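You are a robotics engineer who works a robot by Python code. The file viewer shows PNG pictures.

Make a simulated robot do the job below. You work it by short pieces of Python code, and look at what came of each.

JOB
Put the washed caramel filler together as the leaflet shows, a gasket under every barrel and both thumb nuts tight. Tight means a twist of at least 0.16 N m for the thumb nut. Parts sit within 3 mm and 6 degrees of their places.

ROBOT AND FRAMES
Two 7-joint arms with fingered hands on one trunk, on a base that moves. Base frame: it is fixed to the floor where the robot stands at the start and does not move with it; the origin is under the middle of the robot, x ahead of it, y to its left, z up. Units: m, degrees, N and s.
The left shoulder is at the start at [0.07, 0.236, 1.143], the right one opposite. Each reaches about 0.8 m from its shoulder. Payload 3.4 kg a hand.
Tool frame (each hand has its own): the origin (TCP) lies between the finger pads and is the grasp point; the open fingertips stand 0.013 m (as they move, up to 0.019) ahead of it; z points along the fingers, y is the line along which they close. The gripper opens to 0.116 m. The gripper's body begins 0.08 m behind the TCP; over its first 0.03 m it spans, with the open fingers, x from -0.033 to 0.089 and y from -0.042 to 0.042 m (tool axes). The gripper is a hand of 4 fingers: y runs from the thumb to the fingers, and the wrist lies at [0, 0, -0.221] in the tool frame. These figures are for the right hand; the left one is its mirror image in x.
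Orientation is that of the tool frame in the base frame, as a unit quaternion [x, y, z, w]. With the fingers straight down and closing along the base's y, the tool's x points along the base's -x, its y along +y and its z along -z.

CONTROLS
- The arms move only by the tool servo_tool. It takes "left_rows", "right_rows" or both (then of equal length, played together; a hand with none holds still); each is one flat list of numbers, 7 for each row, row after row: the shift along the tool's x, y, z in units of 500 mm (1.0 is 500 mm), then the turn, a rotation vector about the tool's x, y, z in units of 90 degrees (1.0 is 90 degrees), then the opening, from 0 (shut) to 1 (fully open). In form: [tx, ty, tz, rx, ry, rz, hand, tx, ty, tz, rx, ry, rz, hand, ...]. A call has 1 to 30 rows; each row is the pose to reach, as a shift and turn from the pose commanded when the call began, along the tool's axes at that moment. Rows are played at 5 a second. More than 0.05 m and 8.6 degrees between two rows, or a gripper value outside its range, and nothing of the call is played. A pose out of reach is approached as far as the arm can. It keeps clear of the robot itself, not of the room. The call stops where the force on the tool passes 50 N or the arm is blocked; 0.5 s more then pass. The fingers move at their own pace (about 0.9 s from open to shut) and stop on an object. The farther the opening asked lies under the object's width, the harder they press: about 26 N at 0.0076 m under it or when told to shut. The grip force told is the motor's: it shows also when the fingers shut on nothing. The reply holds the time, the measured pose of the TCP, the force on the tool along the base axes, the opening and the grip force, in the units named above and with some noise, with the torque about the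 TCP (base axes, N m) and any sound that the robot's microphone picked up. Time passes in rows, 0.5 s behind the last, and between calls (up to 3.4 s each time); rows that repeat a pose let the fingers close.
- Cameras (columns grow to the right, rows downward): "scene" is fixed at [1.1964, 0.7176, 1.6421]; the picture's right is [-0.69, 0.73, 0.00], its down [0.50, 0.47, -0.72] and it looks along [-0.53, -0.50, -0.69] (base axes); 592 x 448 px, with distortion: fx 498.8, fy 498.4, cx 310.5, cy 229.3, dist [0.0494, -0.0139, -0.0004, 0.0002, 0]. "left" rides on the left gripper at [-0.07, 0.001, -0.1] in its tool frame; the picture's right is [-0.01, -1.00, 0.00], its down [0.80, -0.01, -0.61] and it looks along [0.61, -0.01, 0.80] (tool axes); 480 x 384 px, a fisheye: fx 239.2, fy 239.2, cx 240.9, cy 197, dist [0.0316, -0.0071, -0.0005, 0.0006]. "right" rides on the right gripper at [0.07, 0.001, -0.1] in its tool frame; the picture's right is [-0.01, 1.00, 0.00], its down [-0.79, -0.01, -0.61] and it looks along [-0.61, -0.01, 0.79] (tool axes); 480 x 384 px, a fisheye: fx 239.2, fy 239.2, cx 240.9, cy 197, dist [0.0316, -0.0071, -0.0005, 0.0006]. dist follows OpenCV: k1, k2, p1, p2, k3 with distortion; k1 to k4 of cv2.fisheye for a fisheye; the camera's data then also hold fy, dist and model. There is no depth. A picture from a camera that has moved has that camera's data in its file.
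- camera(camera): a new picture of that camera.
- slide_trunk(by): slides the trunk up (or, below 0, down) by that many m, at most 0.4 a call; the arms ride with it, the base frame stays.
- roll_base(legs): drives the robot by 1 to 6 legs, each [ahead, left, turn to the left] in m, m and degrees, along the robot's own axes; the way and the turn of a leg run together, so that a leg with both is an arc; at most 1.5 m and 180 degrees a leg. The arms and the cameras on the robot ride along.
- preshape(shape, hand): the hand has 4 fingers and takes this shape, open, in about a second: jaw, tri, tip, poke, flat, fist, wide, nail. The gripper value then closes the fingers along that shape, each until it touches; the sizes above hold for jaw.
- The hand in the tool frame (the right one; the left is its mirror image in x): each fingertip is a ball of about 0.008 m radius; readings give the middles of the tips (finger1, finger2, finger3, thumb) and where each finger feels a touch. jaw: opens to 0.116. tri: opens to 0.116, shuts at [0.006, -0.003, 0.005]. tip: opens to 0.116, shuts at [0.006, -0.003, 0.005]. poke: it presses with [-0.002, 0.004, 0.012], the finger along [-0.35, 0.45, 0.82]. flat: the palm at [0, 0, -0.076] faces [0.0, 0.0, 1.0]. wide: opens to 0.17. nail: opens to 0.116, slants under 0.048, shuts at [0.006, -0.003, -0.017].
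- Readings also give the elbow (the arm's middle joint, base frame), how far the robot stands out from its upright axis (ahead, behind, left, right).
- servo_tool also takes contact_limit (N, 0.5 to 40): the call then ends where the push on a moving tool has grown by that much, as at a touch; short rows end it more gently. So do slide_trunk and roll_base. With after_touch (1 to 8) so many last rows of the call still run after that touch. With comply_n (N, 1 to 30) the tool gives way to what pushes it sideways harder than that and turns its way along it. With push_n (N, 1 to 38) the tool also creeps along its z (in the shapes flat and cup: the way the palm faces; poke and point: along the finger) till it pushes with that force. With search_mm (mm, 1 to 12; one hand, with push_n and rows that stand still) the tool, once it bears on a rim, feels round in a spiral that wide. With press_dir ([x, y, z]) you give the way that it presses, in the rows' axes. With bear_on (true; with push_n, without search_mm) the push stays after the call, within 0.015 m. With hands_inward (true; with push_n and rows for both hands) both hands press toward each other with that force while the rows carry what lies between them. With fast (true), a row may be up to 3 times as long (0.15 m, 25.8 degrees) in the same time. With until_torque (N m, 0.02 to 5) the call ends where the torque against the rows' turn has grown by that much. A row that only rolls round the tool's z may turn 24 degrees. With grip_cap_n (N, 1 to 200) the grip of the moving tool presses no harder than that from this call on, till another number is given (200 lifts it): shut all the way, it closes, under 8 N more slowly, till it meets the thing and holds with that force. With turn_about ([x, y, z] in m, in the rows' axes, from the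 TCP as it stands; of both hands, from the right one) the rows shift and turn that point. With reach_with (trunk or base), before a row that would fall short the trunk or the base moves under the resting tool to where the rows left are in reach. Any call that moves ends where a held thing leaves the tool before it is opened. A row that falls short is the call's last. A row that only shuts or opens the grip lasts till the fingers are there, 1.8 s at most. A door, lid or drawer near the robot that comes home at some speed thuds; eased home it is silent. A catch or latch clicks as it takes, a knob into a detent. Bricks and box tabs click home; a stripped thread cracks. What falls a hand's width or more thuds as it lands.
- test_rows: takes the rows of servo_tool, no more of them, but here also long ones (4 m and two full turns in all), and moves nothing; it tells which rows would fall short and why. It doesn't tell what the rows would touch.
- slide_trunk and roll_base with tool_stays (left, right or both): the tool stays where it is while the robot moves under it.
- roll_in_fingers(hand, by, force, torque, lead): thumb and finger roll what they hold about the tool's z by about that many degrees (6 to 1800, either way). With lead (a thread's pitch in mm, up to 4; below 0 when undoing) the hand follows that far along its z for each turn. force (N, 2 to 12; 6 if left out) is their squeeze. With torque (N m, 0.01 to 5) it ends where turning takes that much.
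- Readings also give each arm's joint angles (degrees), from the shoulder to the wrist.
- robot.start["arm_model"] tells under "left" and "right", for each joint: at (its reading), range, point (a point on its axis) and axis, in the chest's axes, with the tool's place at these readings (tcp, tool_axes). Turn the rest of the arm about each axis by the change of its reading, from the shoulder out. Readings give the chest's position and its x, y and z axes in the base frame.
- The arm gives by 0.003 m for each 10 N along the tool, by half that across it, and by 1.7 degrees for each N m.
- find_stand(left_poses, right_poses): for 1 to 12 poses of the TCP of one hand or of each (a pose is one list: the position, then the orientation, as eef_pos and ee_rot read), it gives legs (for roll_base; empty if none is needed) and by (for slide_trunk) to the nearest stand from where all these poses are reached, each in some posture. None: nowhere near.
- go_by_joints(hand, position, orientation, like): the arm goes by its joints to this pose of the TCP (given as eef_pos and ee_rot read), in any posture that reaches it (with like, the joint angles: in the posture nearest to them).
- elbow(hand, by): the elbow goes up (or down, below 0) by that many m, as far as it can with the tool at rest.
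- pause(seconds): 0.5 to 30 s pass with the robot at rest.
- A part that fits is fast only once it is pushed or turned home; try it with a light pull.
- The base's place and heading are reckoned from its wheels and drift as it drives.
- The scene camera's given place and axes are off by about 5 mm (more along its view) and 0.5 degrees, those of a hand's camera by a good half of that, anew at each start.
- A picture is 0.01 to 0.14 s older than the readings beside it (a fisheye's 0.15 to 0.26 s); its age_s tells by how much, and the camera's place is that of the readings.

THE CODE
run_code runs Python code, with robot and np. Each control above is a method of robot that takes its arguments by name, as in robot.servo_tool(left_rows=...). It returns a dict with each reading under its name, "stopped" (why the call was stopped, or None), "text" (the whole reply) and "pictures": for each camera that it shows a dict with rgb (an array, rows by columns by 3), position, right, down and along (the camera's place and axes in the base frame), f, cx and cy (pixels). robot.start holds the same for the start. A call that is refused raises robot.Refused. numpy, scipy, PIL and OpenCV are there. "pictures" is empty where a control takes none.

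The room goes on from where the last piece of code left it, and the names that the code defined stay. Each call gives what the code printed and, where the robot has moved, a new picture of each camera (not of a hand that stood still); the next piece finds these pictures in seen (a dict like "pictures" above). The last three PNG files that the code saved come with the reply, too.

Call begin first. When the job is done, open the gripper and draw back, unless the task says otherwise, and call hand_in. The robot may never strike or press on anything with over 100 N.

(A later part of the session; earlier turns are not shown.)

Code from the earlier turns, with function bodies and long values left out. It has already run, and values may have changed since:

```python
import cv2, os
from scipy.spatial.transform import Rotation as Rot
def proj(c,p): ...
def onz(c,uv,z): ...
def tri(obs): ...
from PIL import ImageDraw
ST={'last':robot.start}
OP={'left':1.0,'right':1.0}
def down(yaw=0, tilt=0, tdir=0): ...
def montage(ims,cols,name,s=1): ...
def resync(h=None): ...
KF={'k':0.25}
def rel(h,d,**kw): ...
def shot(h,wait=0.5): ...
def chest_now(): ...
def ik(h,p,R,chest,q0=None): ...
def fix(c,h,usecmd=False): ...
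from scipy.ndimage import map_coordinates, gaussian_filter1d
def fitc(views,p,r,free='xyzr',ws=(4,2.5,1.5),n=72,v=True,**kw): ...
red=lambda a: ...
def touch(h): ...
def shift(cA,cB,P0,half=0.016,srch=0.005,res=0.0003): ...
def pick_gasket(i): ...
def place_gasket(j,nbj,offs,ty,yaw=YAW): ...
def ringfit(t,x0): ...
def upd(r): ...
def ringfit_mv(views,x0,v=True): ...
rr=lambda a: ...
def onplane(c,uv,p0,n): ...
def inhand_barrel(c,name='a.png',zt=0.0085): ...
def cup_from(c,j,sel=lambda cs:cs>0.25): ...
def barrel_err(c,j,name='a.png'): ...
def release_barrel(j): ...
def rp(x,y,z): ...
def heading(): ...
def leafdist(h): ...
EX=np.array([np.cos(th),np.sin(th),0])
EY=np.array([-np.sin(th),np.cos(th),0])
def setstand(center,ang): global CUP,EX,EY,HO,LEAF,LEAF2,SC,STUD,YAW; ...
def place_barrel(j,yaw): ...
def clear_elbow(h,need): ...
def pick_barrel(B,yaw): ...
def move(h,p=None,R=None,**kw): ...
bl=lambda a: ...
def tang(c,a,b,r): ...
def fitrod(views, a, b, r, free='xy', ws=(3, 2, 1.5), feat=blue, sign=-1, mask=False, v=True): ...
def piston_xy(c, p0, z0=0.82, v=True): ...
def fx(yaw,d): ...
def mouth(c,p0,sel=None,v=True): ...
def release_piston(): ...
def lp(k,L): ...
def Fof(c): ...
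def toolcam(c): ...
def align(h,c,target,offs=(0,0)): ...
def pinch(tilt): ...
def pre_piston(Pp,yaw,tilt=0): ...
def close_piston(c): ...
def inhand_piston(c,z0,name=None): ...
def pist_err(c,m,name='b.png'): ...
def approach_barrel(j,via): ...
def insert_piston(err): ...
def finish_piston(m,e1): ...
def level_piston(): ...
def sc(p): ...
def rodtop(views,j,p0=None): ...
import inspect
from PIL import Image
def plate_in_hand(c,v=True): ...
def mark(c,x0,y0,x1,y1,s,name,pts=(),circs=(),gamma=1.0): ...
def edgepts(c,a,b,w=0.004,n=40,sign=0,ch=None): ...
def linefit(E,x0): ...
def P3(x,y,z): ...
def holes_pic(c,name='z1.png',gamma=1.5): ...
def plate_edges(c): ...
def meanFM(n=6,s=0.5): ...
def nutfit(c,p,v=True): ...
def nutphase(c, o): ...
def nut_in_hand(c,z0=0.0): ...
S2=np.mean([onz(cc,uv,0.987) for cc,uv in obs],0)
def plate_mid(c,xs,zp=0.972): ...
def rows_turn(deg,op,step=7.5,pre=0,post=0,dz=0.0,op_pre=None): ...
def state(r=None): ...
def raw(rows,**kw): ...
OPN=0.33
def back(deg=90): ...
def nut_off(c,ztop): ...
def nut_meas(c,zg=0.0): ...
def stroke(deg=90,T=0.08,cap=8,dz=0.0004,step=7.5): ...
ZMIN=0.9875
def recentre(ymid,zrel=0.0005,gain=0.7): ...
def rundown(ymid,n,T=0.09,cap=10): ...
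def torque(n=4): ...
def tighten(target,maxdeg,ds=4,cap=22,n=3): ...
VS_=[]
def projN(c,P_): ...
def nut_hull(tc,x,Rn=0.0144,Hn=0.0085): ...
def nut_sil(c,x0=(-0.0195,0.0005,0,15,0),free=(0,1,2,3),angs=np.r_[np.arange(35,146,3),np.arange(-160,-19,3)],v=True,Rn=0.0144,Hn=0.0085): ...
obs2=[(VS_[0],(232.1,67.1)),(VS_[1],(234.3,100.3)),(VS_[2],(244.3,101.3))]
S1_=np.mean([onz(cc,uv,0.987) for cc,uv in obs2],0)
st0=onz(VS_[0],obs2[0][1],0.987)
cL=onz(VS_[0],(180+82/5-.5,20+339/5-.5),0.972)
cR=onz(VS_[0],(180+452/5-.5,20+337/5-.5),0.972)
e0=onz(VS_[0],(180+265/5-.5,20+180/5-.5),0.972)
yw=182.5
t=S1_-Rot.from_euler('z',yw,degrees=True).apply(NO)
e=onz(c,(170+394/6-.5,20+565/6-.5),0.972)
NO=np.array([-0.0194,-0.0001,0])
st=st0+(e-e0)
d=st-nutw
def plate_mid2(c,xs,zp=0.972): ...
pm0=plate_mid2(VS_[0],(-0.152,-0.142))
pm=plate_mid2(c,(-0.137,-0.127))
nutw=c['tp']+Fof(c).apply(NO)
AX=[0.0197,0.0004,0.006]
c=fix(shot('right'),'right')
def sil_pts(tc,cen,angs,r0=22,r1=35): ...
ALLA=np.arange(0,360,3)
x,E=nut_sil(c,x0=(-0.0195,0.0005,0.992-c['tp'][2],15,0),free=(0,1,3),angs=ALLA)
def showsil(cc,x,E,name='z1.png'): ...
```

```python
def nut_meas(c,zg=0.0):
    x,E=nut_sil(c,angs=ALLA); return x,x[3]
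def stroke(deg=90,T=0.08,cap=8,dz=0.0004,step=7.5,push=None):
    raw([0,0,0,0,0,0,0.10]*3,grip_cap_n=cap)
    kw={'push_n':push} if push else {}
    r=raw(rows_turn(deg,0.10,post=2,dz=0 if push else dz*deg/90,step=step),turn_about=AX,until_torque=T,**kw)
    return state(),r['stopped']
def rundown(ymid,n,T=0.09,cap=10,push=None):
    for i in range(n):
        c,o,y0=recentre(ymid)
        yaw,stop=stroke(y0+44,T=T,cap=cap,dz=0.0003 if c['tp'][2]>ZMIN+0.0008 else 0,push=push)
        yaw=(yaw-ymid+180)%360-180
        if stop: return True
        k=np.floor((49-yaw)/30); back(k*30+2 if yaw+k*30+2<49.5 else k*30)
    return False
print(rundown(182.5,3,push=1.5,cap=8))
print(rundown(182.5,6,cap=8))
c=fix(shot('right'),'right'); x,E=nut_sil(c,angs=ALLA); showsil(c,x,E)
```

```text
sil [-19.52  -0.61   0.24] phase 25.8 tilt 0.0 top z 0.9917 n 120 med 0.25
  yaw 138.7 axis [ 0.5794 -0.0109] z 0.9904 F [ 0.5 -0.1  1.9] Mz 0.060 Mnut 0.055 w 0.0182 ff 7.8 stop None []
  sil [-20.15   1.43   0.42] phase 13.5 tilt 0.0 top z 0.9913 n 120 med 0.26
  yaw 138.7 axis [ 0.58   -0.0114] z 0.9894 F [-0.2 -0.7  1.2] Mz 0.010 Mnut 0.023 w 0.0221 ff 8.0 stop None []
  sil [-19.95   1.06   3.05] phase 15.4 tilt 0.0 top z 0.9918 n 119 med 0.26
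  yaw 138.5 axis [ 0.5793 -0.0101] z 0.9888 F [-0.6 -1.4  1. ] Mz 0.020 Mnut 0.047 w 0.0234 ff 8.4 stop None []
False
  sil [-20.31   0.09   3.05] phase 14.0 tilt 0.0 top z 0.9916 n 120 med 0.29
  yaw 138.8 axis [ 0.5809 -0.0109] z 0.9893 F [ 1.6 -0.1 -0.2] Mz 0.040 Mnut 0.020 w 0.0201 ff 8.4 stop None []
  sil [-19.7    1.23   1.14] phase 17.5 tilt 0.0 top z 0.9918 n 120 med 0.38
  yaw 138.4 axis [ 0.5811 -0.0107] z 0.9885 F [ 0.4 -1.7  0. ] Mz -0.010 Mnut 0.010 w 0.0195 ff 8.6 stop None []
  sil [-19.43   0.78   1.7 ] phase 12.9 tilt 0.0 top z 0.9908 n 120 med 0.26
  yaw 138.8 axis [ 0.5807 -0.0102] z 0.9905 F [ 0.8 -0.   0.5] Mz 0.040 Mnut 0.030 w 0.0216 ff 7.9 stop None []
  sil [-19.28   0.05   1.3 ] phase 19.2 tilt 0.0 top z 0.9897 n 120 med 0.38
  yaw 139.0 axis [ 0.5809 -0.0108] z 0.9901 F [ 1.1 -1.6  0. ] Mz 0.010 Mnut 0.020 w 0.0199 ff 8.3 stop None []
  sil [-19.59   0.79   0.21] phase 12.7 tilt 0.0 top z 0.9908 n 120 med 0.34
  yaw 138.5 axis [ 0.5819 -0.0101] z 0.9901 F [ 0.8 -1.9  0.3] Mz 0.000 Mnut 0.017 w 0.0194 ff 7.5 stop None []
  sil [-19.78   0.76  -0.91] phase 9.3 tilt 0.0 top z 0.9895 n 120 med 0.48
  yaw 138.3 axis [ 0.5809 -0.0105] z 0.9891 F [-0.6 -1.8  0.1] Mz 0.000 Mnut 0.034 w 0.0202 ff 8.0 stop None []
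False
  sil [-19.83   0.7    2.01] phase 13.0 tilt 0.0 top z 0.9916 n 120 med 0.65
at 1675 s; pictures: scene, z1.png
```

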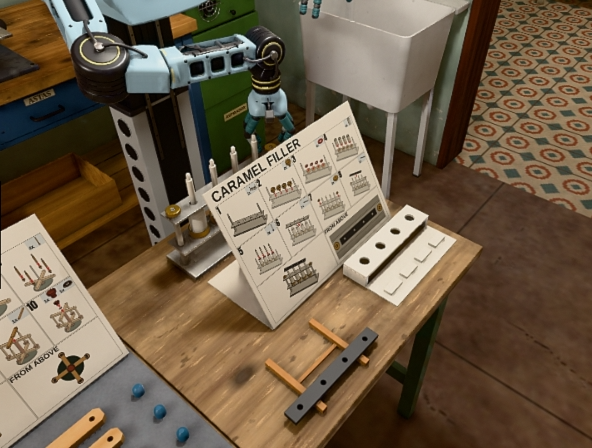

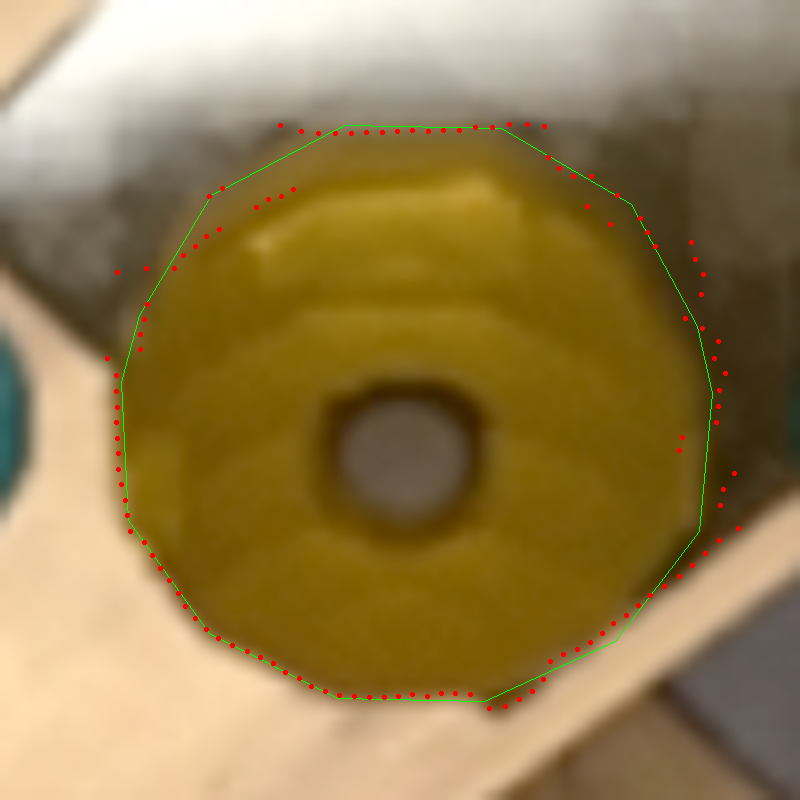

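```python
recentre.__defaults__=(0.002,0.7)
print(rundown(182.5,12,cap=10))
c=fix(shot('right'),'right'); x,E=nut_sil(c,angs=ALLA); mark(c,170,60,310,220,6,'z1.png',gamma=0.8)
```

```text
sil [-19.71   0.66   1.71] phase 14.5 tilt 0.0 top z 0.9912 n 120 med 0.52
  yaw 138.7 axis [ 0.5792 -0.0108] z 0.9879 F [ 0.9 -2.8 -0.4] Mz 0.000 Mnut 0.029 w 0.0215 ff 9.9 stop None []
  sil [-19.85  -0.08   2.18] phase 10.1 tilt 0.0 top z 0.9900 n 120 med 0.48
  yaw 138.4 axis [ 0.5802 -0.011 ] z 0.9880 F [ 0.5 -3.1  0.1] Mz 0.020 Mnut 0.059 w 0.0194 ff 9.8 stop None []
  sil [-19.14   0.47   1.19] phase 14.5 tilt 0.0 top z 0.9892 n 120 med 0.39
  yaw 138.7 axis [ 0.5811 -0.0108] z 0.9874 F [ 2.1 -2.3 -0.1] Mz 0.010 Mnut 0.016 w 0.0216 ff 9.9 stop None []
  sil [-20.39   1.31   1.8 ] phase 7.7 tilt 0.0 top z 0.9913 n 120 med 0.64
  yaw 138.1 axis [ 0.5806 -0.0108] z 0.9877 F [-1.  -1.5  0.1] Mz -0.030 Mnut 0.005 w 0.0176 ff 10.5 stop None []
  sil [-19.54   0.43   2.62] phase 18.4 tilt 0.0 top z 0.9909 n 120 med 0.95
  yaw 138.7 axis [ 0.5813 -0.0106] z 0.9872 F [-0.3 -2.1  0.4] Mz 0.010 Mnut 0.044 w 0.0203 ff 9.7 stop None []
  sil [-18.55   0.66   0.39] phase 12.1 tilt 0.0 top z 0.9875 n 120 med 0.47
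  yaw 138.9 axis [ 0.5803 -0.0108] z 0.9873 F [-1.  -1.3 -0.5] Mz -0.020 Mnut 0.013 w 0.0221 ff 10.1 stop None []
  sil [-20.27   0.77  -1.16] phase 15.7 tilt 0.0 top z 0.9872 n 120 med 0.34
  yaw 138.2 axis [ 0.5809 -0.0118] z 0.9872 F [-1.1 -1.7  0.3] Mz 0.010 Mnut 0.049 w 0.0202 ff 10.3 stop None []
  sil [-19.2    0.19   0.49] phase 12.2 tilt 0.0 top z 0.9874 n 120 med 0.41
  yaw 138.4 axis [ 0.5807 -0.0121] z 0.9876 F [ 0.8 -2.7 -0.1] Mz -0.040 Mnut -0.012 w 0.0205 ff 9.5 stop None []
  sil [-21.11   1.37   5.33] phase 21.0 tilt 0.0 top z 0.9925 n 120 med 0.65
  yaw -167.6 axis [ 0.5823 -0.0088] z 0.9896 F [-0.6 -0.9 -0.3] Mz 0.060 Mnut 0.075 w 0.0213 ff 10.0 stop stopped in row 4 (right hand): the torque grew by the amount asked; the commanded pose is now the measured one []
True
  sil [-16.46   1.03  -4.47] phase 22.7 tilt 0.0 top z 0.9859 n 120 med 0.60
at 1763 s; pictures: scene, right, z1.png
```

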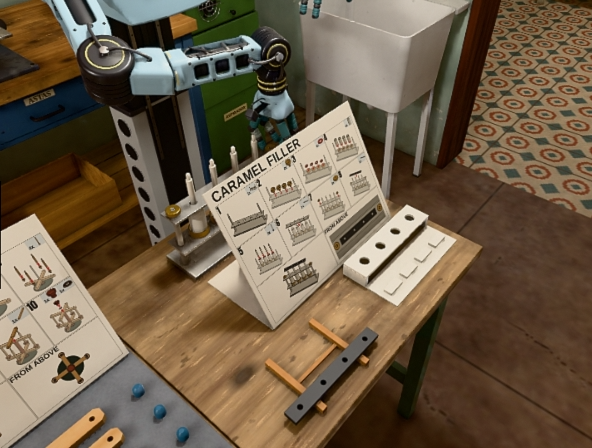

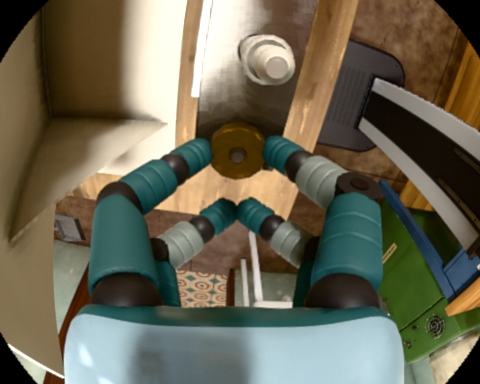

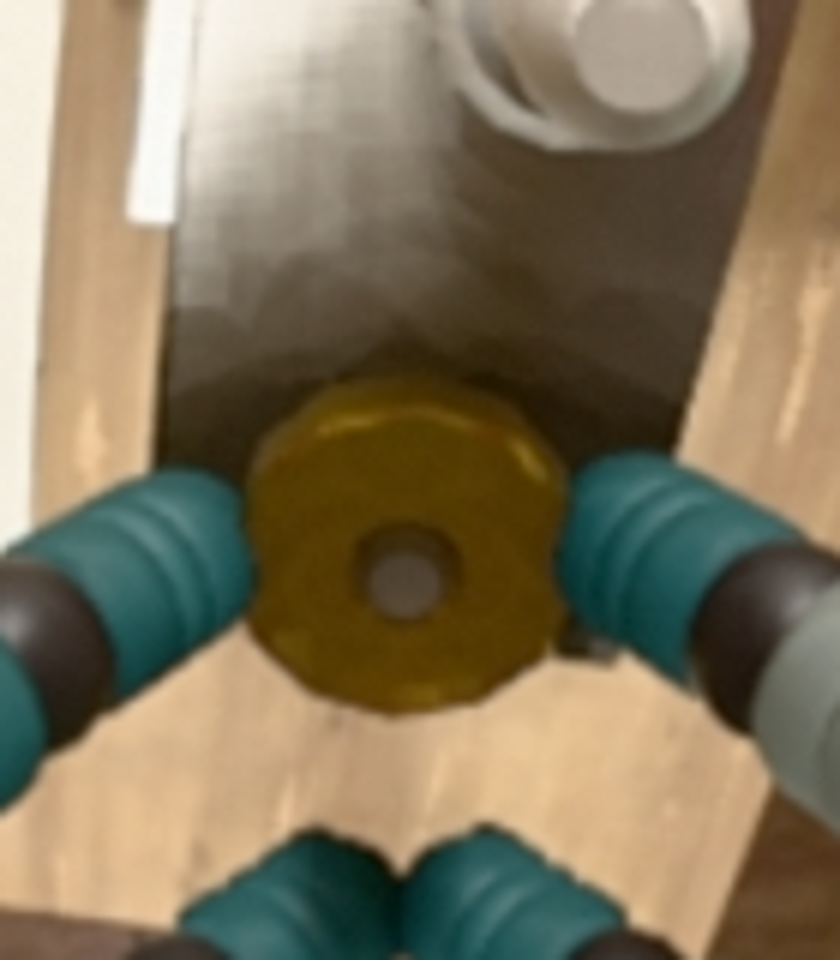

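```python
def nut_meas(c,zg=0.0):
    x,E=nut_sil(c,x0=(-0.0195,0.0005,0.9868-c['tp'][2],15,0),free=(0,1,3),angs=ALLA); return x,x[3]
recentre.__defaults__=(-0.0006,0.8)
back(27)
c,o,y0=recentre(182.5); c,o,y0=recentre(182.5); c=fix(shot('right'),'right'); x,ph0=nut_meas(c); yaw0=state()
def tighten(target,maxdeg,ds=3,cap=22,n=3):
    raw([0,0,0,0,0,0,0.0]*4,grip_cap_n=cap)
    y,M,F=torque(n); print('   start yaw %.1f M %.3f F %s ff %.1f'%(y,M,np.round(F,1),ST['last']['right_finger_force']))
    tot=0
    while tot<maxdeg:
        r=raw(rows_turn(ds,0.0,step=1.5),turn_about=AX); tot+=ds
        y,M,F=torque(n); print('   yaw %.1f M %.3f F %s'%(y,M,np.round(F,1)), r['stopped'], [l for l in r['text'].split('\n') if 'sound' in l or 'heard' in l])
        if M>=target or r['stopped']: break
    return y,M
y,M=tighten(0.24,45,cap=35)
c=fix(shot('right'),'right'); nut_meas(c); mark(c,170,60,310,220,6,'z1.png',gamma=0.8)
```

```text
sil [-17.51  -0.51  -2.64] phase 26.7 tilt 0.0 top z 0.9868 n 120 med 0.49
  sil [-19.59   0.89  -0.72] phase 19.4 tilt 0.0 top z 0.9868 n 120 med 0.77
  sil [-18.56   0.74  -1.42] phase 11.4 tilt 0.0 top z 0.9868 n 120 med 0.72
  yaw -154.1 axis [ 0.5807 -0.0116] z 0.9873 F [0.4 0.  0. ] Mz -0.010 Mnut -0.007 w 0.0389 ff 0.1 stop None []
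   start yaw -154.2 M -0.060 F [-0.3 -0.5  0.1] ff 26.6
   yaw -156.8 M 0.063 F [ 0.4  0.7 -0.1] None []
   yaw -159.9 M 0.079 F [ 0.6 -0.8 -0.3] None []
   yaw -162.9 M 0.222 F [ 1.  -0.4  0.1] None []
   yaw -165.6 M 0.293 F [ 0.9 -2.1  0.1] None []
  sil [-18.73   0.38  -1.07] phase 18.3 tilt 0.0 top z 0.9868 n 120 med 0.85
at 1784 s; pictures: scene, right, z1.png
```

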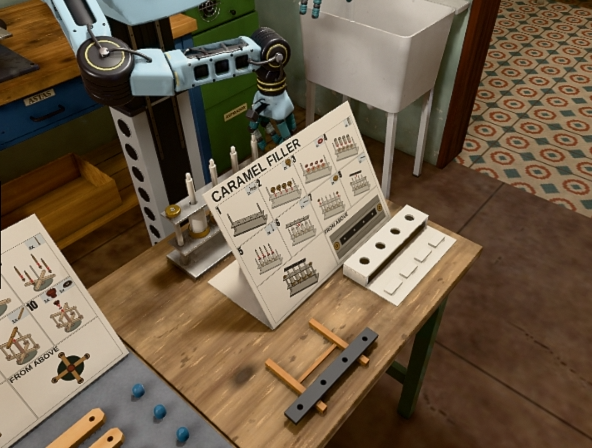

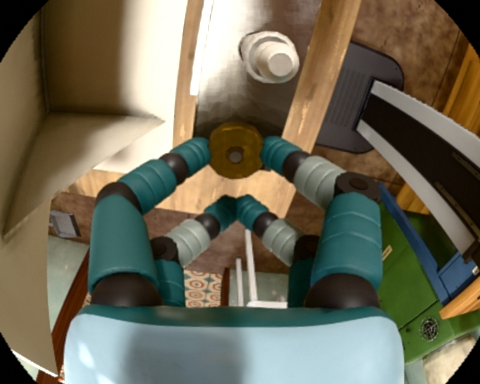

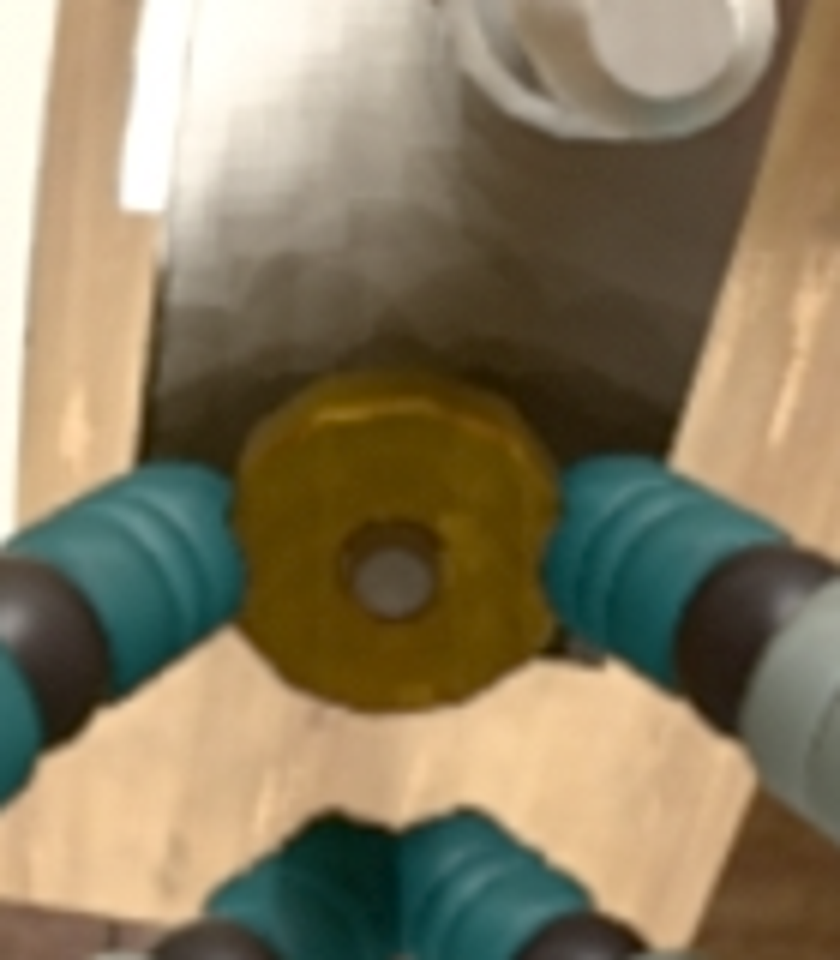

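```python
print(torque(8)); print(touch('right'), ST['last']['right_fingertips']); 
raw([0,0,0,0,0,0,OPN]*4); OP['right']=OPN
print(torque(4)); print(touch('right'))
c=fix(shot('right'),'right'); x,ph=nut_meas(c); yaw=state(); print('world phase',(ph+yaw)%30,'before',(ph0+yaw0)%30)
mark(c,170,60,310,220,6,'z1.png',gamma=0.7)
```

```text
(np.float64(-165.63635397318464), np.float64(0.2796270148384601), array([ 0.84  , -2.1963, -0.0287]))
{'right_touch': [[0.0171, 0.0141, 0.0042], None, None, [0.0192, -0.0137, 0.0038]]} [[0.0194, 0.0187, 0.0038], [-0.0186, 0.0042, 0.0041], [-0.0192, -0.0048, 0.0031], [0.0187, -0.0185, 0.003]]
(np.float64(-166.1056233323633), np.float64(0.01014353184826991), array([-0.0325, -0.145 ,  0.08  ]))
{}
  sil [-18.97   1.11  -0.7 ] phase 19.9 tilt 0.0 top z 0.9868 n 120 med 0.73
  yaw -166.1 axis [ 0.5805 -0.0105] z 0.9870 F [0.4 0.1 0.2] Mz -0.020 Mnut -0.020 w 0.0395 ff 0.0 stop None []
world phase 3.783522183416636 before 7.255992234313993
at 1792 s; pictures: scene, right, z1.png
```

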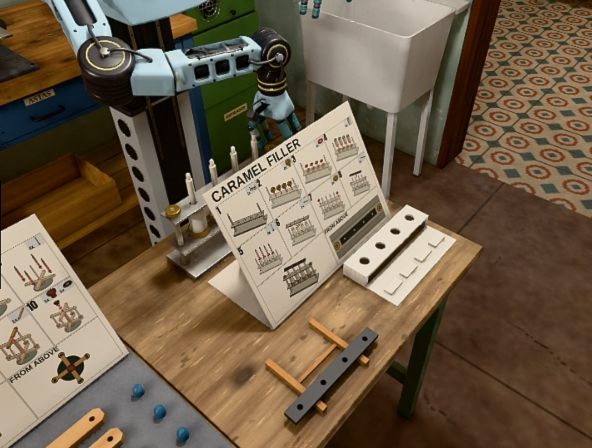

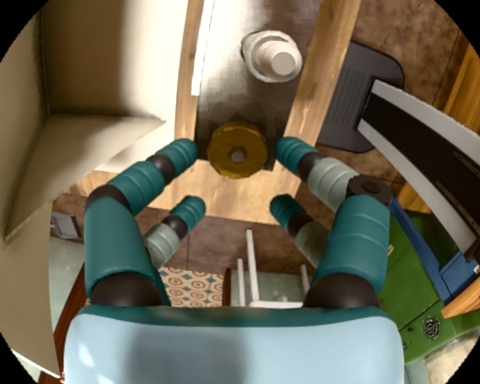

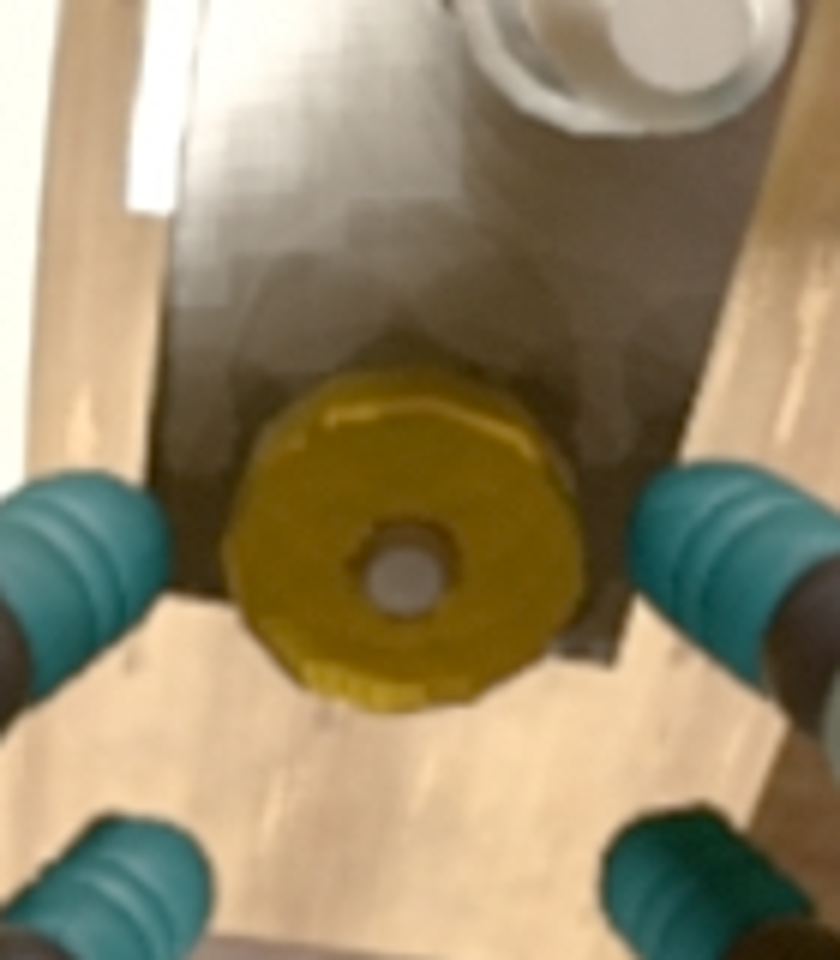

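```python
resync('right') if 'h' in str(inspect.signature(resync)) else resync()
KF['k']=0.3
rel('right',np.array([0,0,0.04]),step=0.008,contact_limit=4)
move('right',np.array([0.55,-0.02,1.075]),down(185),step=0.02)
move('right',np.array([0.56,-0.09,1.08]),down(170),step=0.025)
move('right',np.array([0.75,-0.10,1.085]),down(100),step=0.025)
move('right',np.array([0.89,-0.06,1.08]),down(30),step=0.025)
yw=14
t=S2+fx(yw,0.0195)
move('right',np.array([t[0],t[1],1.07]),down(yw),step=0.02)
move('right',np.array([t[0],t[1],1.008]),down(yw),step=0.01,contact_limit=3)
def nut_meas(c,zg=0.0):
    tc=toolcam(c); z0=0.9868-c['tp'][2]
    o=fitc([tc],np.array([-0.0195,0.0005,z0]),0.0143,free='xyr',feat=red,sign=-1,ws=(4,2.5,1.5),v=False)
    ph=nutphase(tc,o)
    print('  nut off',np.round(o*1000,2),'phase %.1f (%.2f)'%(ph[0],ph[1]*1e3)); return o,ph[0]
c=fix(shot('right'),'right'); o,ph=nut_meas(c)
KF['k']=0
rel('right',Fof(c).apply([o[0]+0.0195,o[1]-0.0005,-0.005]))
rel('right',np.array([0,0,0.9878-(c['tp'][2]-0.005)]),step=0.003,contact_limit=2.5)
c=fix(shot('right'),'right'); o,ph=nut_meas(c); print(touch('right'))
mark(c,170,60,310,220,6,'z1.png',gamma=1)
```

```text
move err 0.0013 0.1 right p [ 0.561  -0.0144  1.0282] z [-0.004 -0.002 -1.   ] y [ 0.24  -0.971  0.002] F [0.3, -0.8, 0.3] M [-0.01, -0.02, -0.01] w 0.0395 ff 0.1 q [63.2, 24.8, -76.1, 98.2, 66.3, -94.8, -120.9] stop None
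  move err 0.0026 0.4 right p [ 0.5489 -0.0197  1.0773] z [ 0.006  0.    -1.   ] y [ 0.092 -0.996  0.   ] F [0.1, -0.4, -0.8] M [0.02, -0.03, -0.01] w 0.0395 ff 0.1 q [66.5, 22.2, -72.4, 100.2, 69.4, -101.6, -109.0] stop None
  move err 0.0016 0.5 right p [ 0.5599 -0.0913  1.081 ] z [ 0.008  0.003 -1.   ] y [-0.171 -0.985 -0.005] F [-0.2, 0.6, 0.2] M [0.01, 0.02, 0.01] w 0.0395 ff 0.0 q [65.3, 27.3, -74.9, 116.8, 71.4, -102.7, -81.7] stop None
  move err 0.0006 0.4 right p [ 0.7503 -0.1004  1.0854] z [-0.006  0.002 -1.   ] y [-0.984 -0.176  0.005] F [-0.3, 1.0, -0.8] M [-0.03, -0.01, 0.0] w 0.0395 ff 0.0 q [52.1, 70.3, -59.2, 135.7, 77.6, -94.5, -34.8] stop None
  move err 0.0013 0.4 right p [ 0.891  -0.0608  1.0797] z [-0.006 -0.002 -1.   ] y [-0.499  0.867  0.002] F [0.0, -0.3, 0.2] M [-0.03, 0.02, 0.0] w 0.0395 ff 0.1 q [46.7, 89.6, -55.2, 121.2, 85.6, -82.7, 5.7] stop None
  move err 0.0014 0.4 right p [0.8773 0.0043 1.0699] z [ 0.004 -0.002 -1.   ] y [-0.236  0.972 -0.002] F [0.3, 0.3, -0.5] M [0.0, -0.03, 0.0] w 0.0395 ff 0.1 q [52.9, 73.6, -57.3, 106.5, 79.4, -89.9, 20.0] stop None
  move err 0.0005 0.2 right p [0.8786 0.0052 1.0078] z [ 0.002  0.    -1.   ] y [-0.238  0.971 -0.   ] F [0.7, 0.2, -1.5] M [0.01, -0.01, 0.01] w 0.0395 ff 0.0 q [46.9, 71.4, -60.4, 102.7, 74.8, -81.2, 18.9] stop None
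  nut off [-20.08   0.31 -21.15  14.46] phase 12.7 (0.12)
  move err 0.0022 0.1 right p [0.8782 0.0053 1.0008] z [ 0.002  0.002 -1.   ] y [-0.24   0.971  0.002] F [-0.1, 0.0, 0.9] M [0.02, -0.02, 0.02] w 0.0395 ff 0.1 q [46.5, 71.1, -60.6, 102.5, 74.3, -80.7, 19.1] stop None
  move err 0.0007 0.2 right p [0.878  0.0044 0.9874] z [ 0.002  0.002 -1.   ] y [-0.238  0.971  0.002] F [0.3, -0.3, 1.0] M [-0.01, -0.02, 0.04] w 0.0395 ff 0.0 q [45.2, 70.3, -61.3, 101.3, 73.2, -78.9, 18.9] stop None
  nut off [-19.35   0.67  -0.32  14.21] phase 12.1 (0.18)
{}
at 1813 s; pictures: scene, right, z1.png
```

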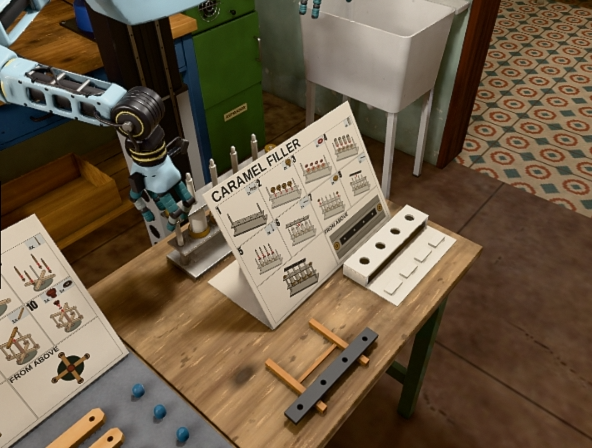

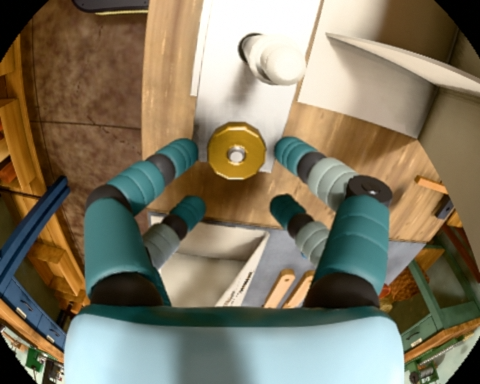

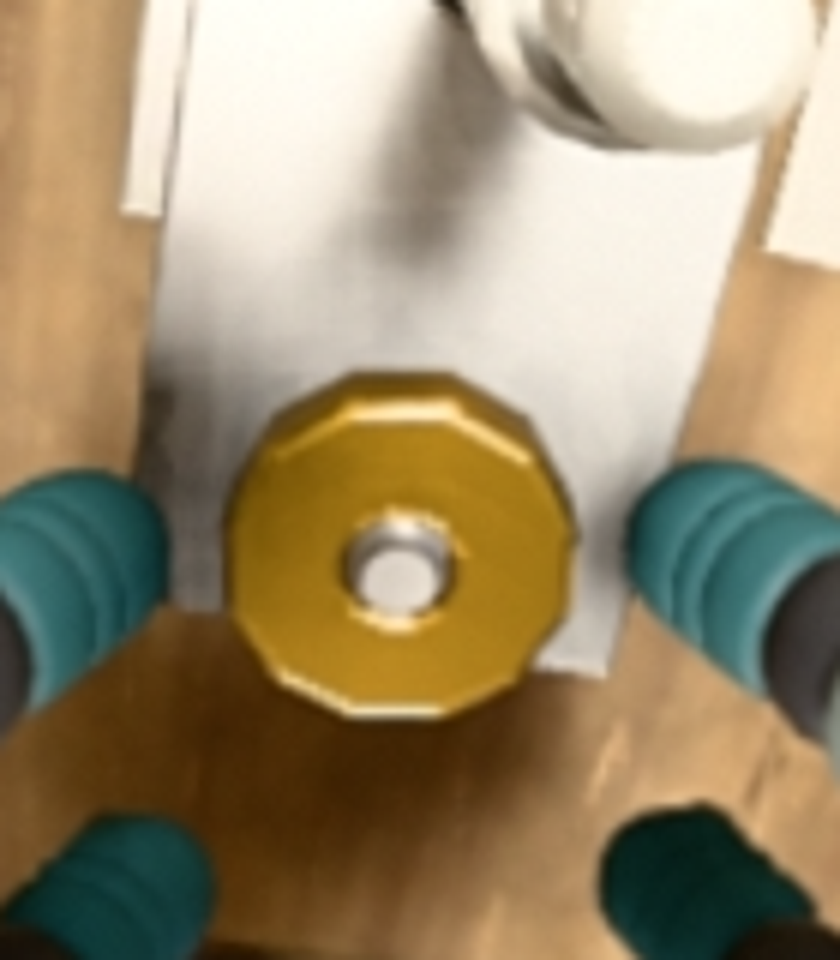

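```python
yaw0=state(); ph0=ph
y,M=tighten(0.24,42,cap=35,ds=2.5)
print(torque(6)); print(touch('right'))
raw([0,0,0,0,0,0,OPN]*4); OP['right']=OPN
print(torque(3)); print(touch('right'))
c=fix(shot('right'),'right'); x,ph=nut_meas(c); yaw=state(); print('world phase',(ph+yaw)%30,'before',(ph0+yaw0)%30)
mark(c,170,60,310,220,6,'z1.png',gamma=1)
```

```text
yaw 13.8 axis [0.8587 0.0001] z 0.9873 F [ 0.2 -0.2  0.1] Mz 0.010 Mnut 0.005 w 0.0395 ff 0.1 stop None []
   start yaw 14.0 M 0.058 F [-0.1 -0.3  0.2] ff 26.4
   yaw 12.0 M 0.181 F [ 0.1 -0.6 -0.1] None []
   yaw 8.8 M 0.062 F [ 4.4  0.5 -0.2] None []
   yaw 6.5 M 0.131 F [ 5.3  1.2 -0. ] None []
   yaw 4.4 M 0.148 F [5.1 1.7 0.4] None []
   yaw 1.6 M 0.216 F [ 5.5  0.2 -0.1] None []
   yaw -0.9 M 0.174 F [ 4.6 -1.1  0.1] None []
   yaw -3.2 M 0.109 F [ 3.8 -0.8 -0.2] None []
   yaw -5.8 M 0.127 F [3.1 0.6 0.2] None []
   yaw -8.4 M 0.187 F [2.  0.2 0.1] None []
   yaw -10.7 M 0.254 F [ 0.6  1.6 -0.3] None []
(np.float64(-10.668922475365475), np.float64(0.21850707447334403), array([ 0.705 ,  1.6783, -0.1233]))
{'right_touch': [[0.0182, 0.0142, 0.0025], None, None, [0.0186, -0.0136, 0.0032]]}
(np.float64(-11.021841346733986), np.float64(0.014960385266646852), array([ 0.0667,  0.2433, -0.2167]))
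{}
  nut off [-19.58   0.73  -0.25  14.23] phase 7.9 (0.21)
  yaw -11.0 axis [ 0.8591 -0.0008] z 0.9864 F [-0.2  0.3  0.2] Mz -0.050 Mnut -0.045 w 0.0368 ff 0.0 stop None []
world phase 26.866579899818333 before 25.925705750724994
at 1849 s; pictures: scene, right, z1.png
```

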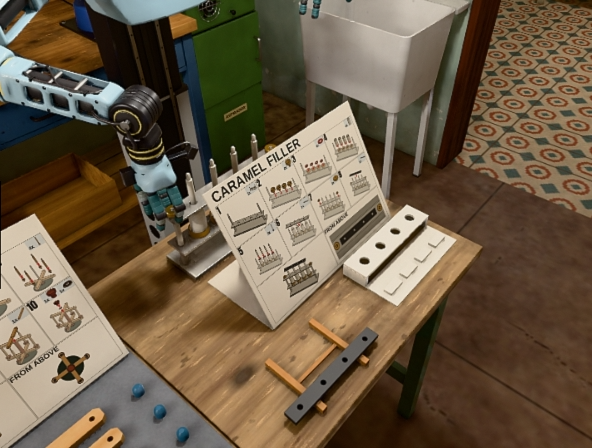

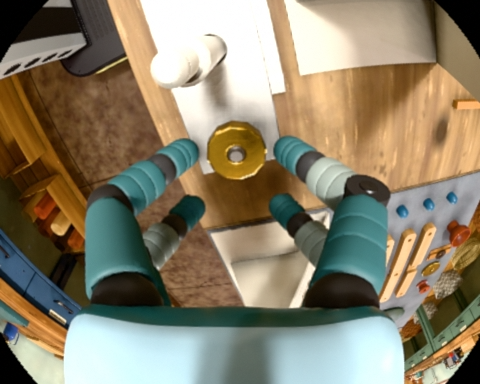

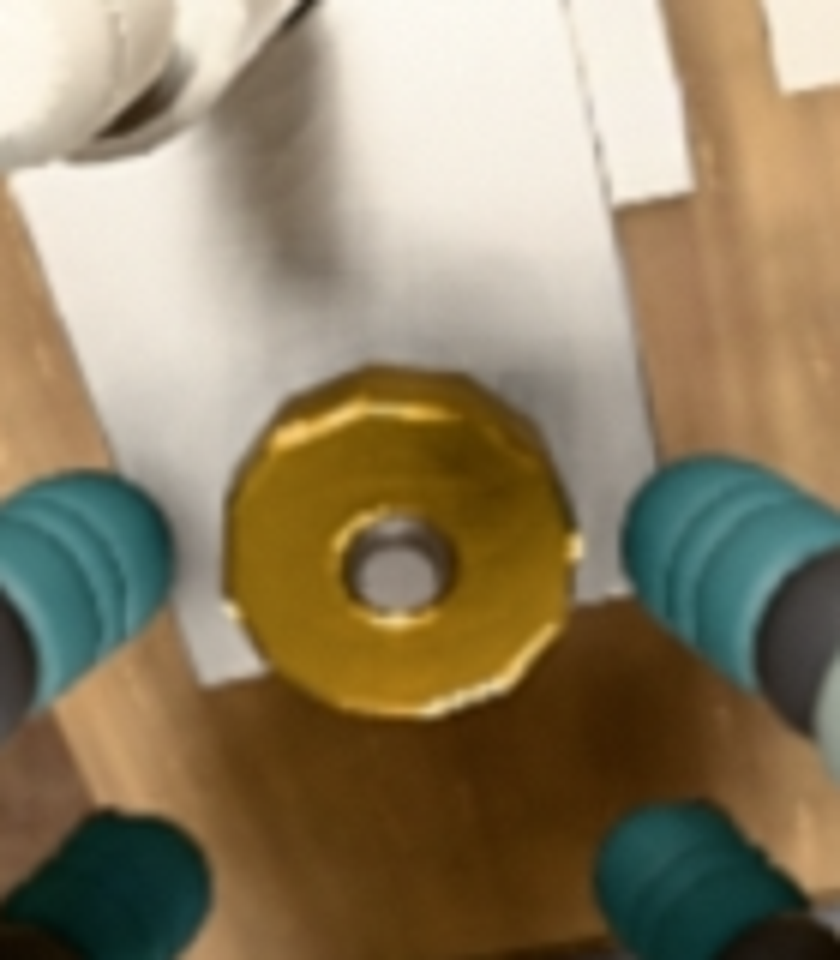

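```python
def tighten2(target,maxdeg,ds=1.5,cap=60,n=3):
    raw([0,0,0,0,0,0,0.0]*4,grip_cap_n=cap)
    y,M,F=torque(n); print('   start yaw %.1f M %.3f F %s ff %.1f'%(y,M,np.round(F,1),ST['last']['right_finger_force']))
    tot=0
    while tot<maxdeg:
        R=Rot.from_quat(ST['last']['right_ee_rot']); d=R.inv().apply(np.array([F[0],F[1],0]))*0.00010
        d=np.clip(d,-0.0005,0.0005)
        r=raw([d[0]/0.5,d[1]/0.5,0,0,0,ds/90,0.0],turn_about=AX); tot+=ds
        y,M,F=torque(n); print('   yaw %.1f M %.3f F %s'%(y,M,np.round(F,1)), r['stopped'], [l for l in r['text'].split('\n') if 'sound' in l or 'heard' in l])
        if M>=target or r['stopped']: break
    return y,M
raw([0,0,-0.0005/0.5,0,0,0,OPN])
c=fix(shot('right'),'right'); x,ph0=nut_meas(c); yaw0=state()
y,M=tighten2(0.27,15)
print(torque(6)); print(touch('right'))
raw([0,0,0,0,0,0,OPN]*4); OP['right']=OPN
print(touch('right'))
c=fix(shot('right'),'right'); x,ph=nut_meas(c); yaw=state(); print('world phase',(ph+yaw)%30,'before',(ph0+yaw0)%30)
mark(c,170,60,310,220,6,'z1.png',gamma=1)
```

```text
nut off [-19.4    0.72  -0.49  14.18] phase 9.5 (0.15)
  yaw -11.0 axis [0.8577 0.0007] z 0.9867 F [-0.4  0.  -0.4] Mz 0.000 Mnut -0.001 w 0.0368 ff 0.2 stop None []
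   start yaw -11.0 M -0.026 F [-0.6 -1.2  0. ] ff 26.7
   yaw -12.3 M 0.085 F [-1.9 -2.4 -0.3] None []
   yaw -13.8 M 0.159 F [-1.4  0.3 -2.6] None []
   yaw -14.9 M 0.181 F [-0.3  1.8 -0.9] None []
   yaw -16.7 M 0.244 F [-0.8  0.6 -0. ] None []
   yaw -17.7 M 0.296 F [0.3 1.7 0.3] None []
(np.float64(-17.71892839919407), np.float64(0.3037982845426978), array([0.36, 2.05, 0.  ]))
{'right_touch': [[0.0174, 0.0141, 0.004], None, None, [0.0191, -0.0142, 0.0039]]}
{}
  nut off [-19.59   1.39   1.23  13.94] phase 13.9 (0.14)
  yaw -18.4 axis [0.8575 0.0008] z 0.9853 F [ 0.   0.1 -0.1] Mz -0.010 Mnut -0.007 w 0.0373 ff 0.0 stop None []
world phase 25.514149445673723 before 28.492901215756312
at 1871 s; pictures: scene, right, z1.png
```

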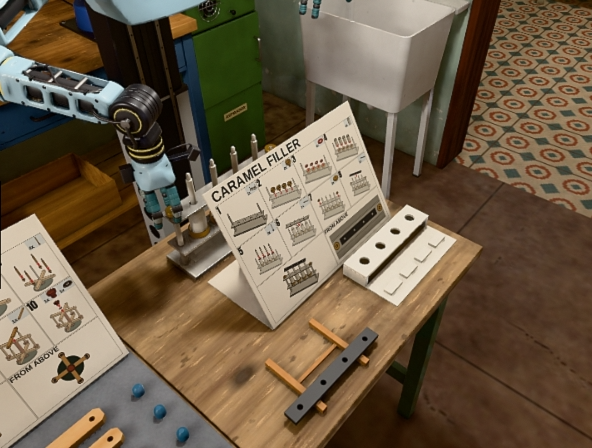

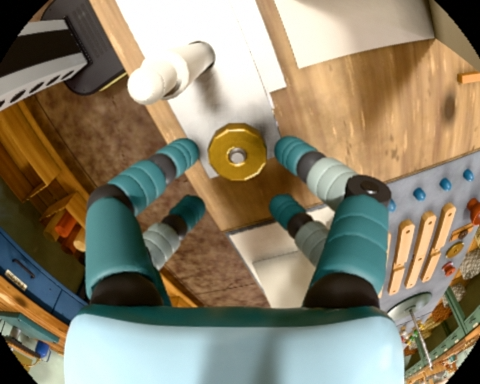

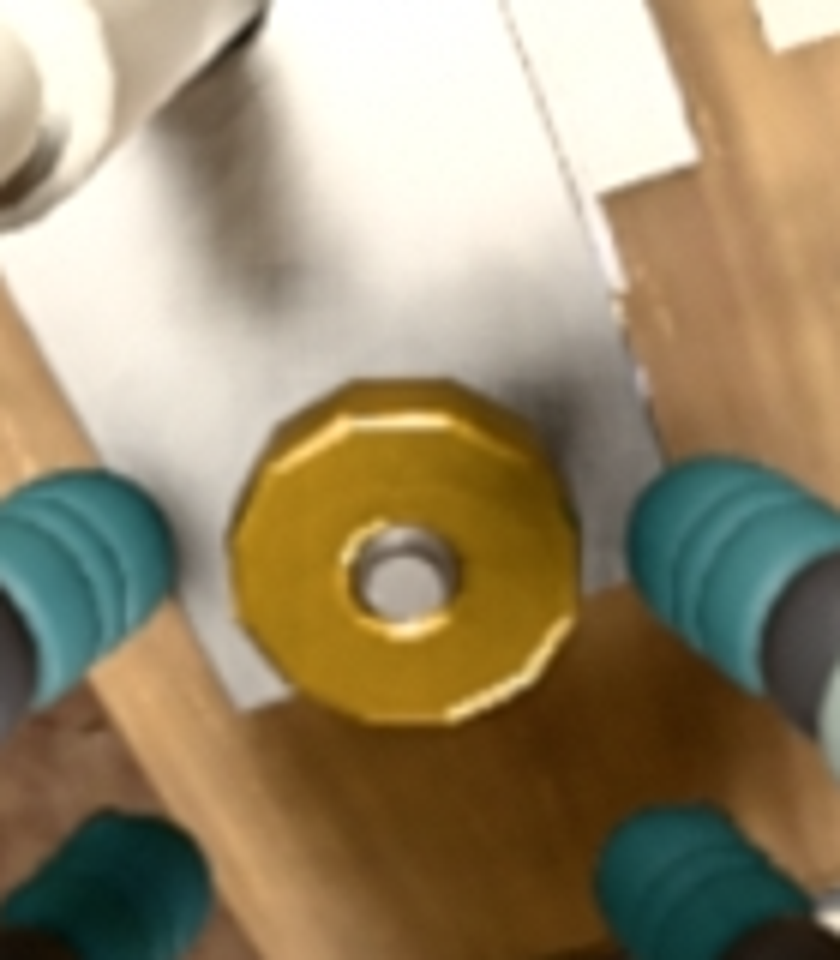

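```python
resync('right') if 'h' in str(inspect.signature(resync)) else resync()
KF['k']=0.3
rel('right',np.array([0,0,0.04]),step=0.008,contact_limit=4)
move('right',np.array([0.89,-0.03,1.07]),down(20),step=0.02)
move('right',np.array([0.87,-0.11,1.07]),down(93),op=1.0,step=0.02)
move('right',np.array([0.86,-0.11,0.96]),down(93),step=0.02,contact_limit=4)
Rv=down(93,38,93); ch=chest_now()
for x_ in (0.855,0.72,0.60): print(ik('right',np.array([x_,-0.085,0.942]),Rv,ch)[:2])
move('right',np.array([0.855,-0.078,0.942]),Rv,step=0.015,contact_limit=4)
cA_=fix(shot('right'),'right')
move('right',np.array([0.72,-0.087,0.942]),Rv,step=0.02,contact_limit=4)
move('right',np.array([0.59,-0.090,0.942]),Rv,step=0.02,contact_limit=4)
cB_=fix(shot('right'),'right')
montage([mark(cc,170,190,310,300,6,None,gamma=0.8).rotate(180) for cc in (cB_,cA_)],2,'z1.png')
```

```text
move err 0.0034 0.1 right p [ 0.8768 -0.0063  1.0286] z [ 0.002  0.002 -1.   ] y [0.316 0.949 0.002] F [0.4, 0.9, -0.1] M [0.0, 0.04, 0.02] w 0.0373 ff 0.0 q [45.1, 74.0, -56.2, 107.3, 76.0, -84.1, 52.7] stop None
  move err 0.0028 0.3 right p [ 0.8921 -0.0302  1.0719] z [-0.004  0.001 -1.   ] y [-0.341  0.94   0.003] F [-0.2, 0.1, 0.0] M [0.03, -0.02, 0.01] w 0.0373 ff 0.1 q [46.3, 82.7, -53.3, 114.2, 82.6, -85.8, 13.8] stop None
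  move err 0.0021 0.4 right p [ 0.8692 -0.1114  1.0713] z [ 0.001  0.004 -1.   ] y [-0.999 -0.047 -0.002] F [0.5, -0.1, -0.6] M [-0.02, -0.01, 0.03] w 0.1161 ff 0.1 q [46.4, 97.6, -59.7, 134.0, 84.3, -76.7, -50.4] stop None
  move err 0.0007 0.3 right p [ 0.8602 -0.1106  0.9597] z [ 0.003  0.003 -1.   ] y [-0.998 -0.057 -0.003] F [-0.1, 0.7, -1.0] M [0.01, 0.05, 0.01] w 0.1161 ff 0.0 q [35.7, 86.0, -68.1, 125.0, 67.1, -66.1, -46.2] stop None
(array([ 23.5968,  91.6128, -81.3866, 131.8343,  -8.7342, -41.0768,   7.4786]), np.float64(0.001277501156329056))
(array([ 26.433 ,  65.4779, -82.3076, 134.297 ,  -4.8432, -68.9221,  -0.834 ]), np.float64(0.0008498096985131511))
(array([ 38.3894,  38.1332, -93.0669, 124.552 ,  -1.4267, -86.9199,   3.0768]), np.float64(0.0008026444116043558))
  move err 0.0017 0.3 right p [ 0.8545 -0.0771  0.9433] z [-0.028  0.615 -0.788] y [-0.999 -0.047 -0.001] F [-0.4, 0.5, -0.3] M [0.0, 0.02, 0.03] w 0.1161 ff 0.1 q [23.8, 91.2, -80.6, 131.5, -7.5, -41.2, 6.7] stop None
  move err 0.0010 0.3 right p [ 0.7202 -0.0878  0.9426] z [-0.028  0.615 -0.788] y [-0.999 -0.047 -0.001] F [0.1, 0.1, 0.6] M [0.01, -0.01, -0.03] w 0.1161 ff 0.0 q [26.2, 65.5, -83.1, 134.9, -5.9, -69.6, 0.1] stop None
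  move err 0.0009 0.3 right p [ 0.59   -0.0907  0.9425] z [-0.035  0.613 -0.789] y [-0.998 -0.058 -0.001] F [0.4, 0.2, -0.8] M [-0.02, 0.0, 0.01] w 0.1161 ff 0.1 q [28.1, 36.1, -84.5, 124.4, -6.6, -88.0, -3.8] stop None
at 1899 s; pictures: scene, right, z1.png
```

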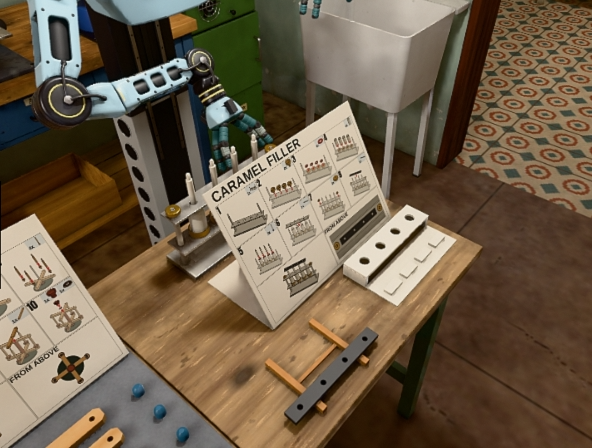

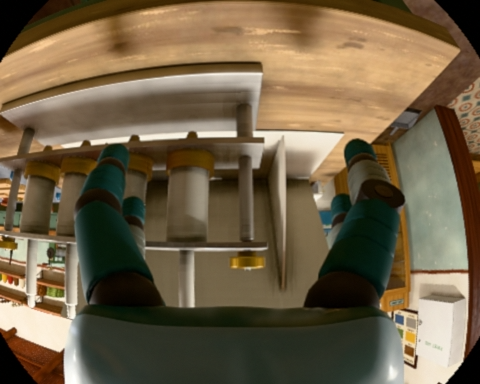

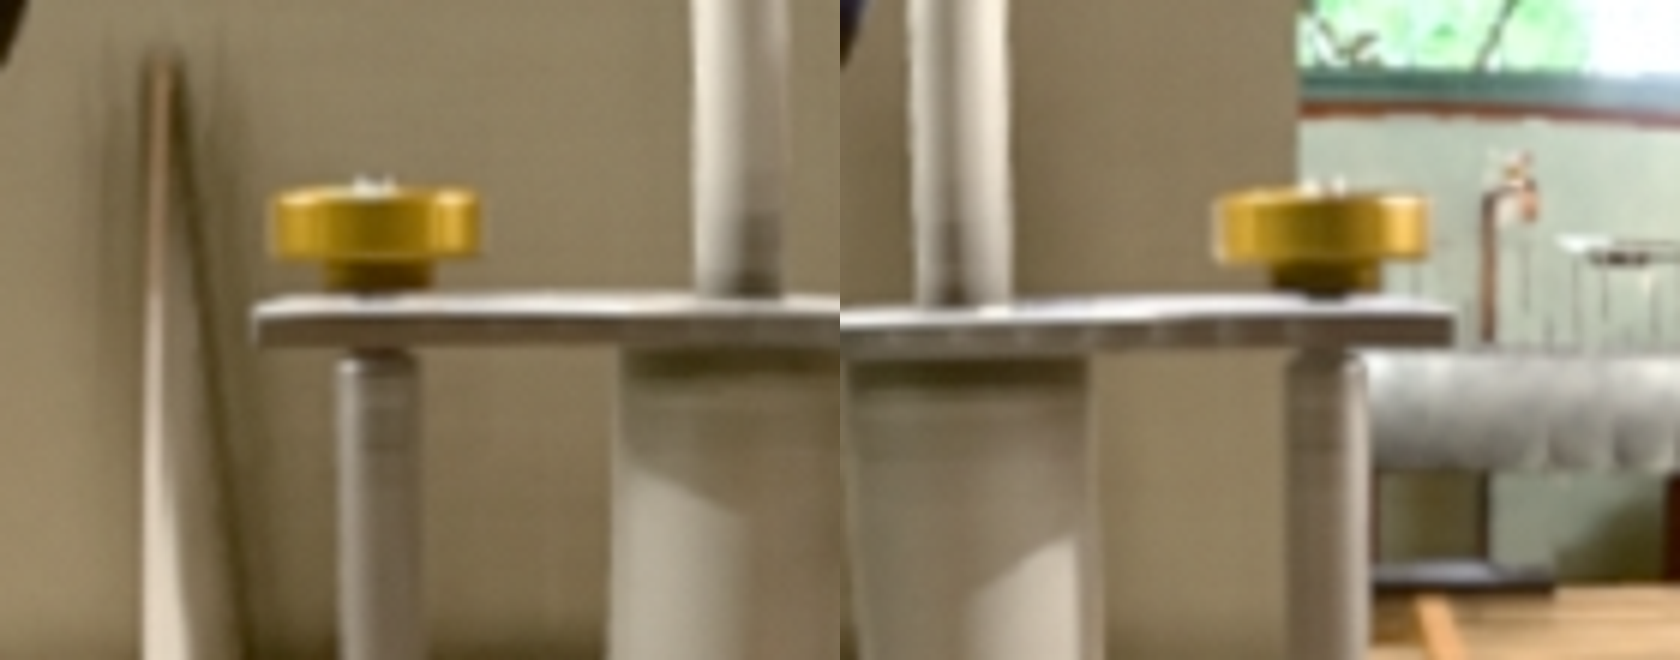

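```python
print(cA_['position'],cB_['position'])
def sideview(c,xs,name=None,w=0.03,z0=0.955,z1=0.997,res=0.00005,gamma=0.8):
    X_=np.arange(xs-w,xs+w,res); Z_=np.arange(z1,z0,-res)
    gx=np.linspace(X_[0],X_[-1],13); gz=np.linspace(Z_[0],Z_[-1],11)
    UV=np.array([[np.array(proj(c,P3(x,0,z))).ravel() for x in gx] for z in gz])
    mx=cv2.resize(UV[...,0].astype(np.float32),None,fx=1,fy=1); 
    from scipy.interpolate import RectBivariateSpline as RB
    U=RB(-gz,gx,UV[...,0])(-Z_,X_).astype(np.float32); V_=RB(-gz,gx,UV[...,1])(-Z_,X_).astype(np.float32)
    im=cv2.remap(c['rgb'],U,V_,cv2.INTER_CUBIC); im=((im/255.)**gamma*255).astype(np.uint8)
    I=Image.fromarray(im); D=ImageDraw.Draw(I)
    for z in np.arange(0.956,0.997,0.002):
        yy=(z1-z)/res; D.line([0,yy,25,yy],fill=(255,0,0)); D.text((28,yy-5),'%.3f'%z,fill=(255,255,0))
    if name: I.save(name)
    return I
dz=0.9715-cB_['position'][2]
KF['k']=0
rel('right',np.array([-0.008,0.008,dz]),contact_limit=3)
cs_=[fix(shot('right'),'right') for i in range(4)]
cC=dict(cs_[-1]); cC['rgb']=np.mean([x['rgb'].astype(float) for x in cs_],0).astype(np.uint8); print(cC['position'])
sideview(cC,-0.14,'z1.png'); sideview(cB_,-0.14,'z0.png')
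```

```text
[ 0.8578 -0.1984  0.9793] [ 0.594  -0.211   0.9787]
  move err 0.0013 0.3 right p [ 0.5812 -0.0812  0.9349] z [-0.033  0.613 -0.789] y [-0.998 -0.057 -0.003] F [-1.3, 0.0, -0.5] M [-0.01, 0.01, 0.0] w 0.1161 ff 0.1 q [28.5, 34.0, -84.1, 121.1, -6.2, -86.8, -4.1] stop None
[ 0.5854 -0.2024  0.9712]
at 1902 s; pictures: scene, right, z1.png, z0.png
```

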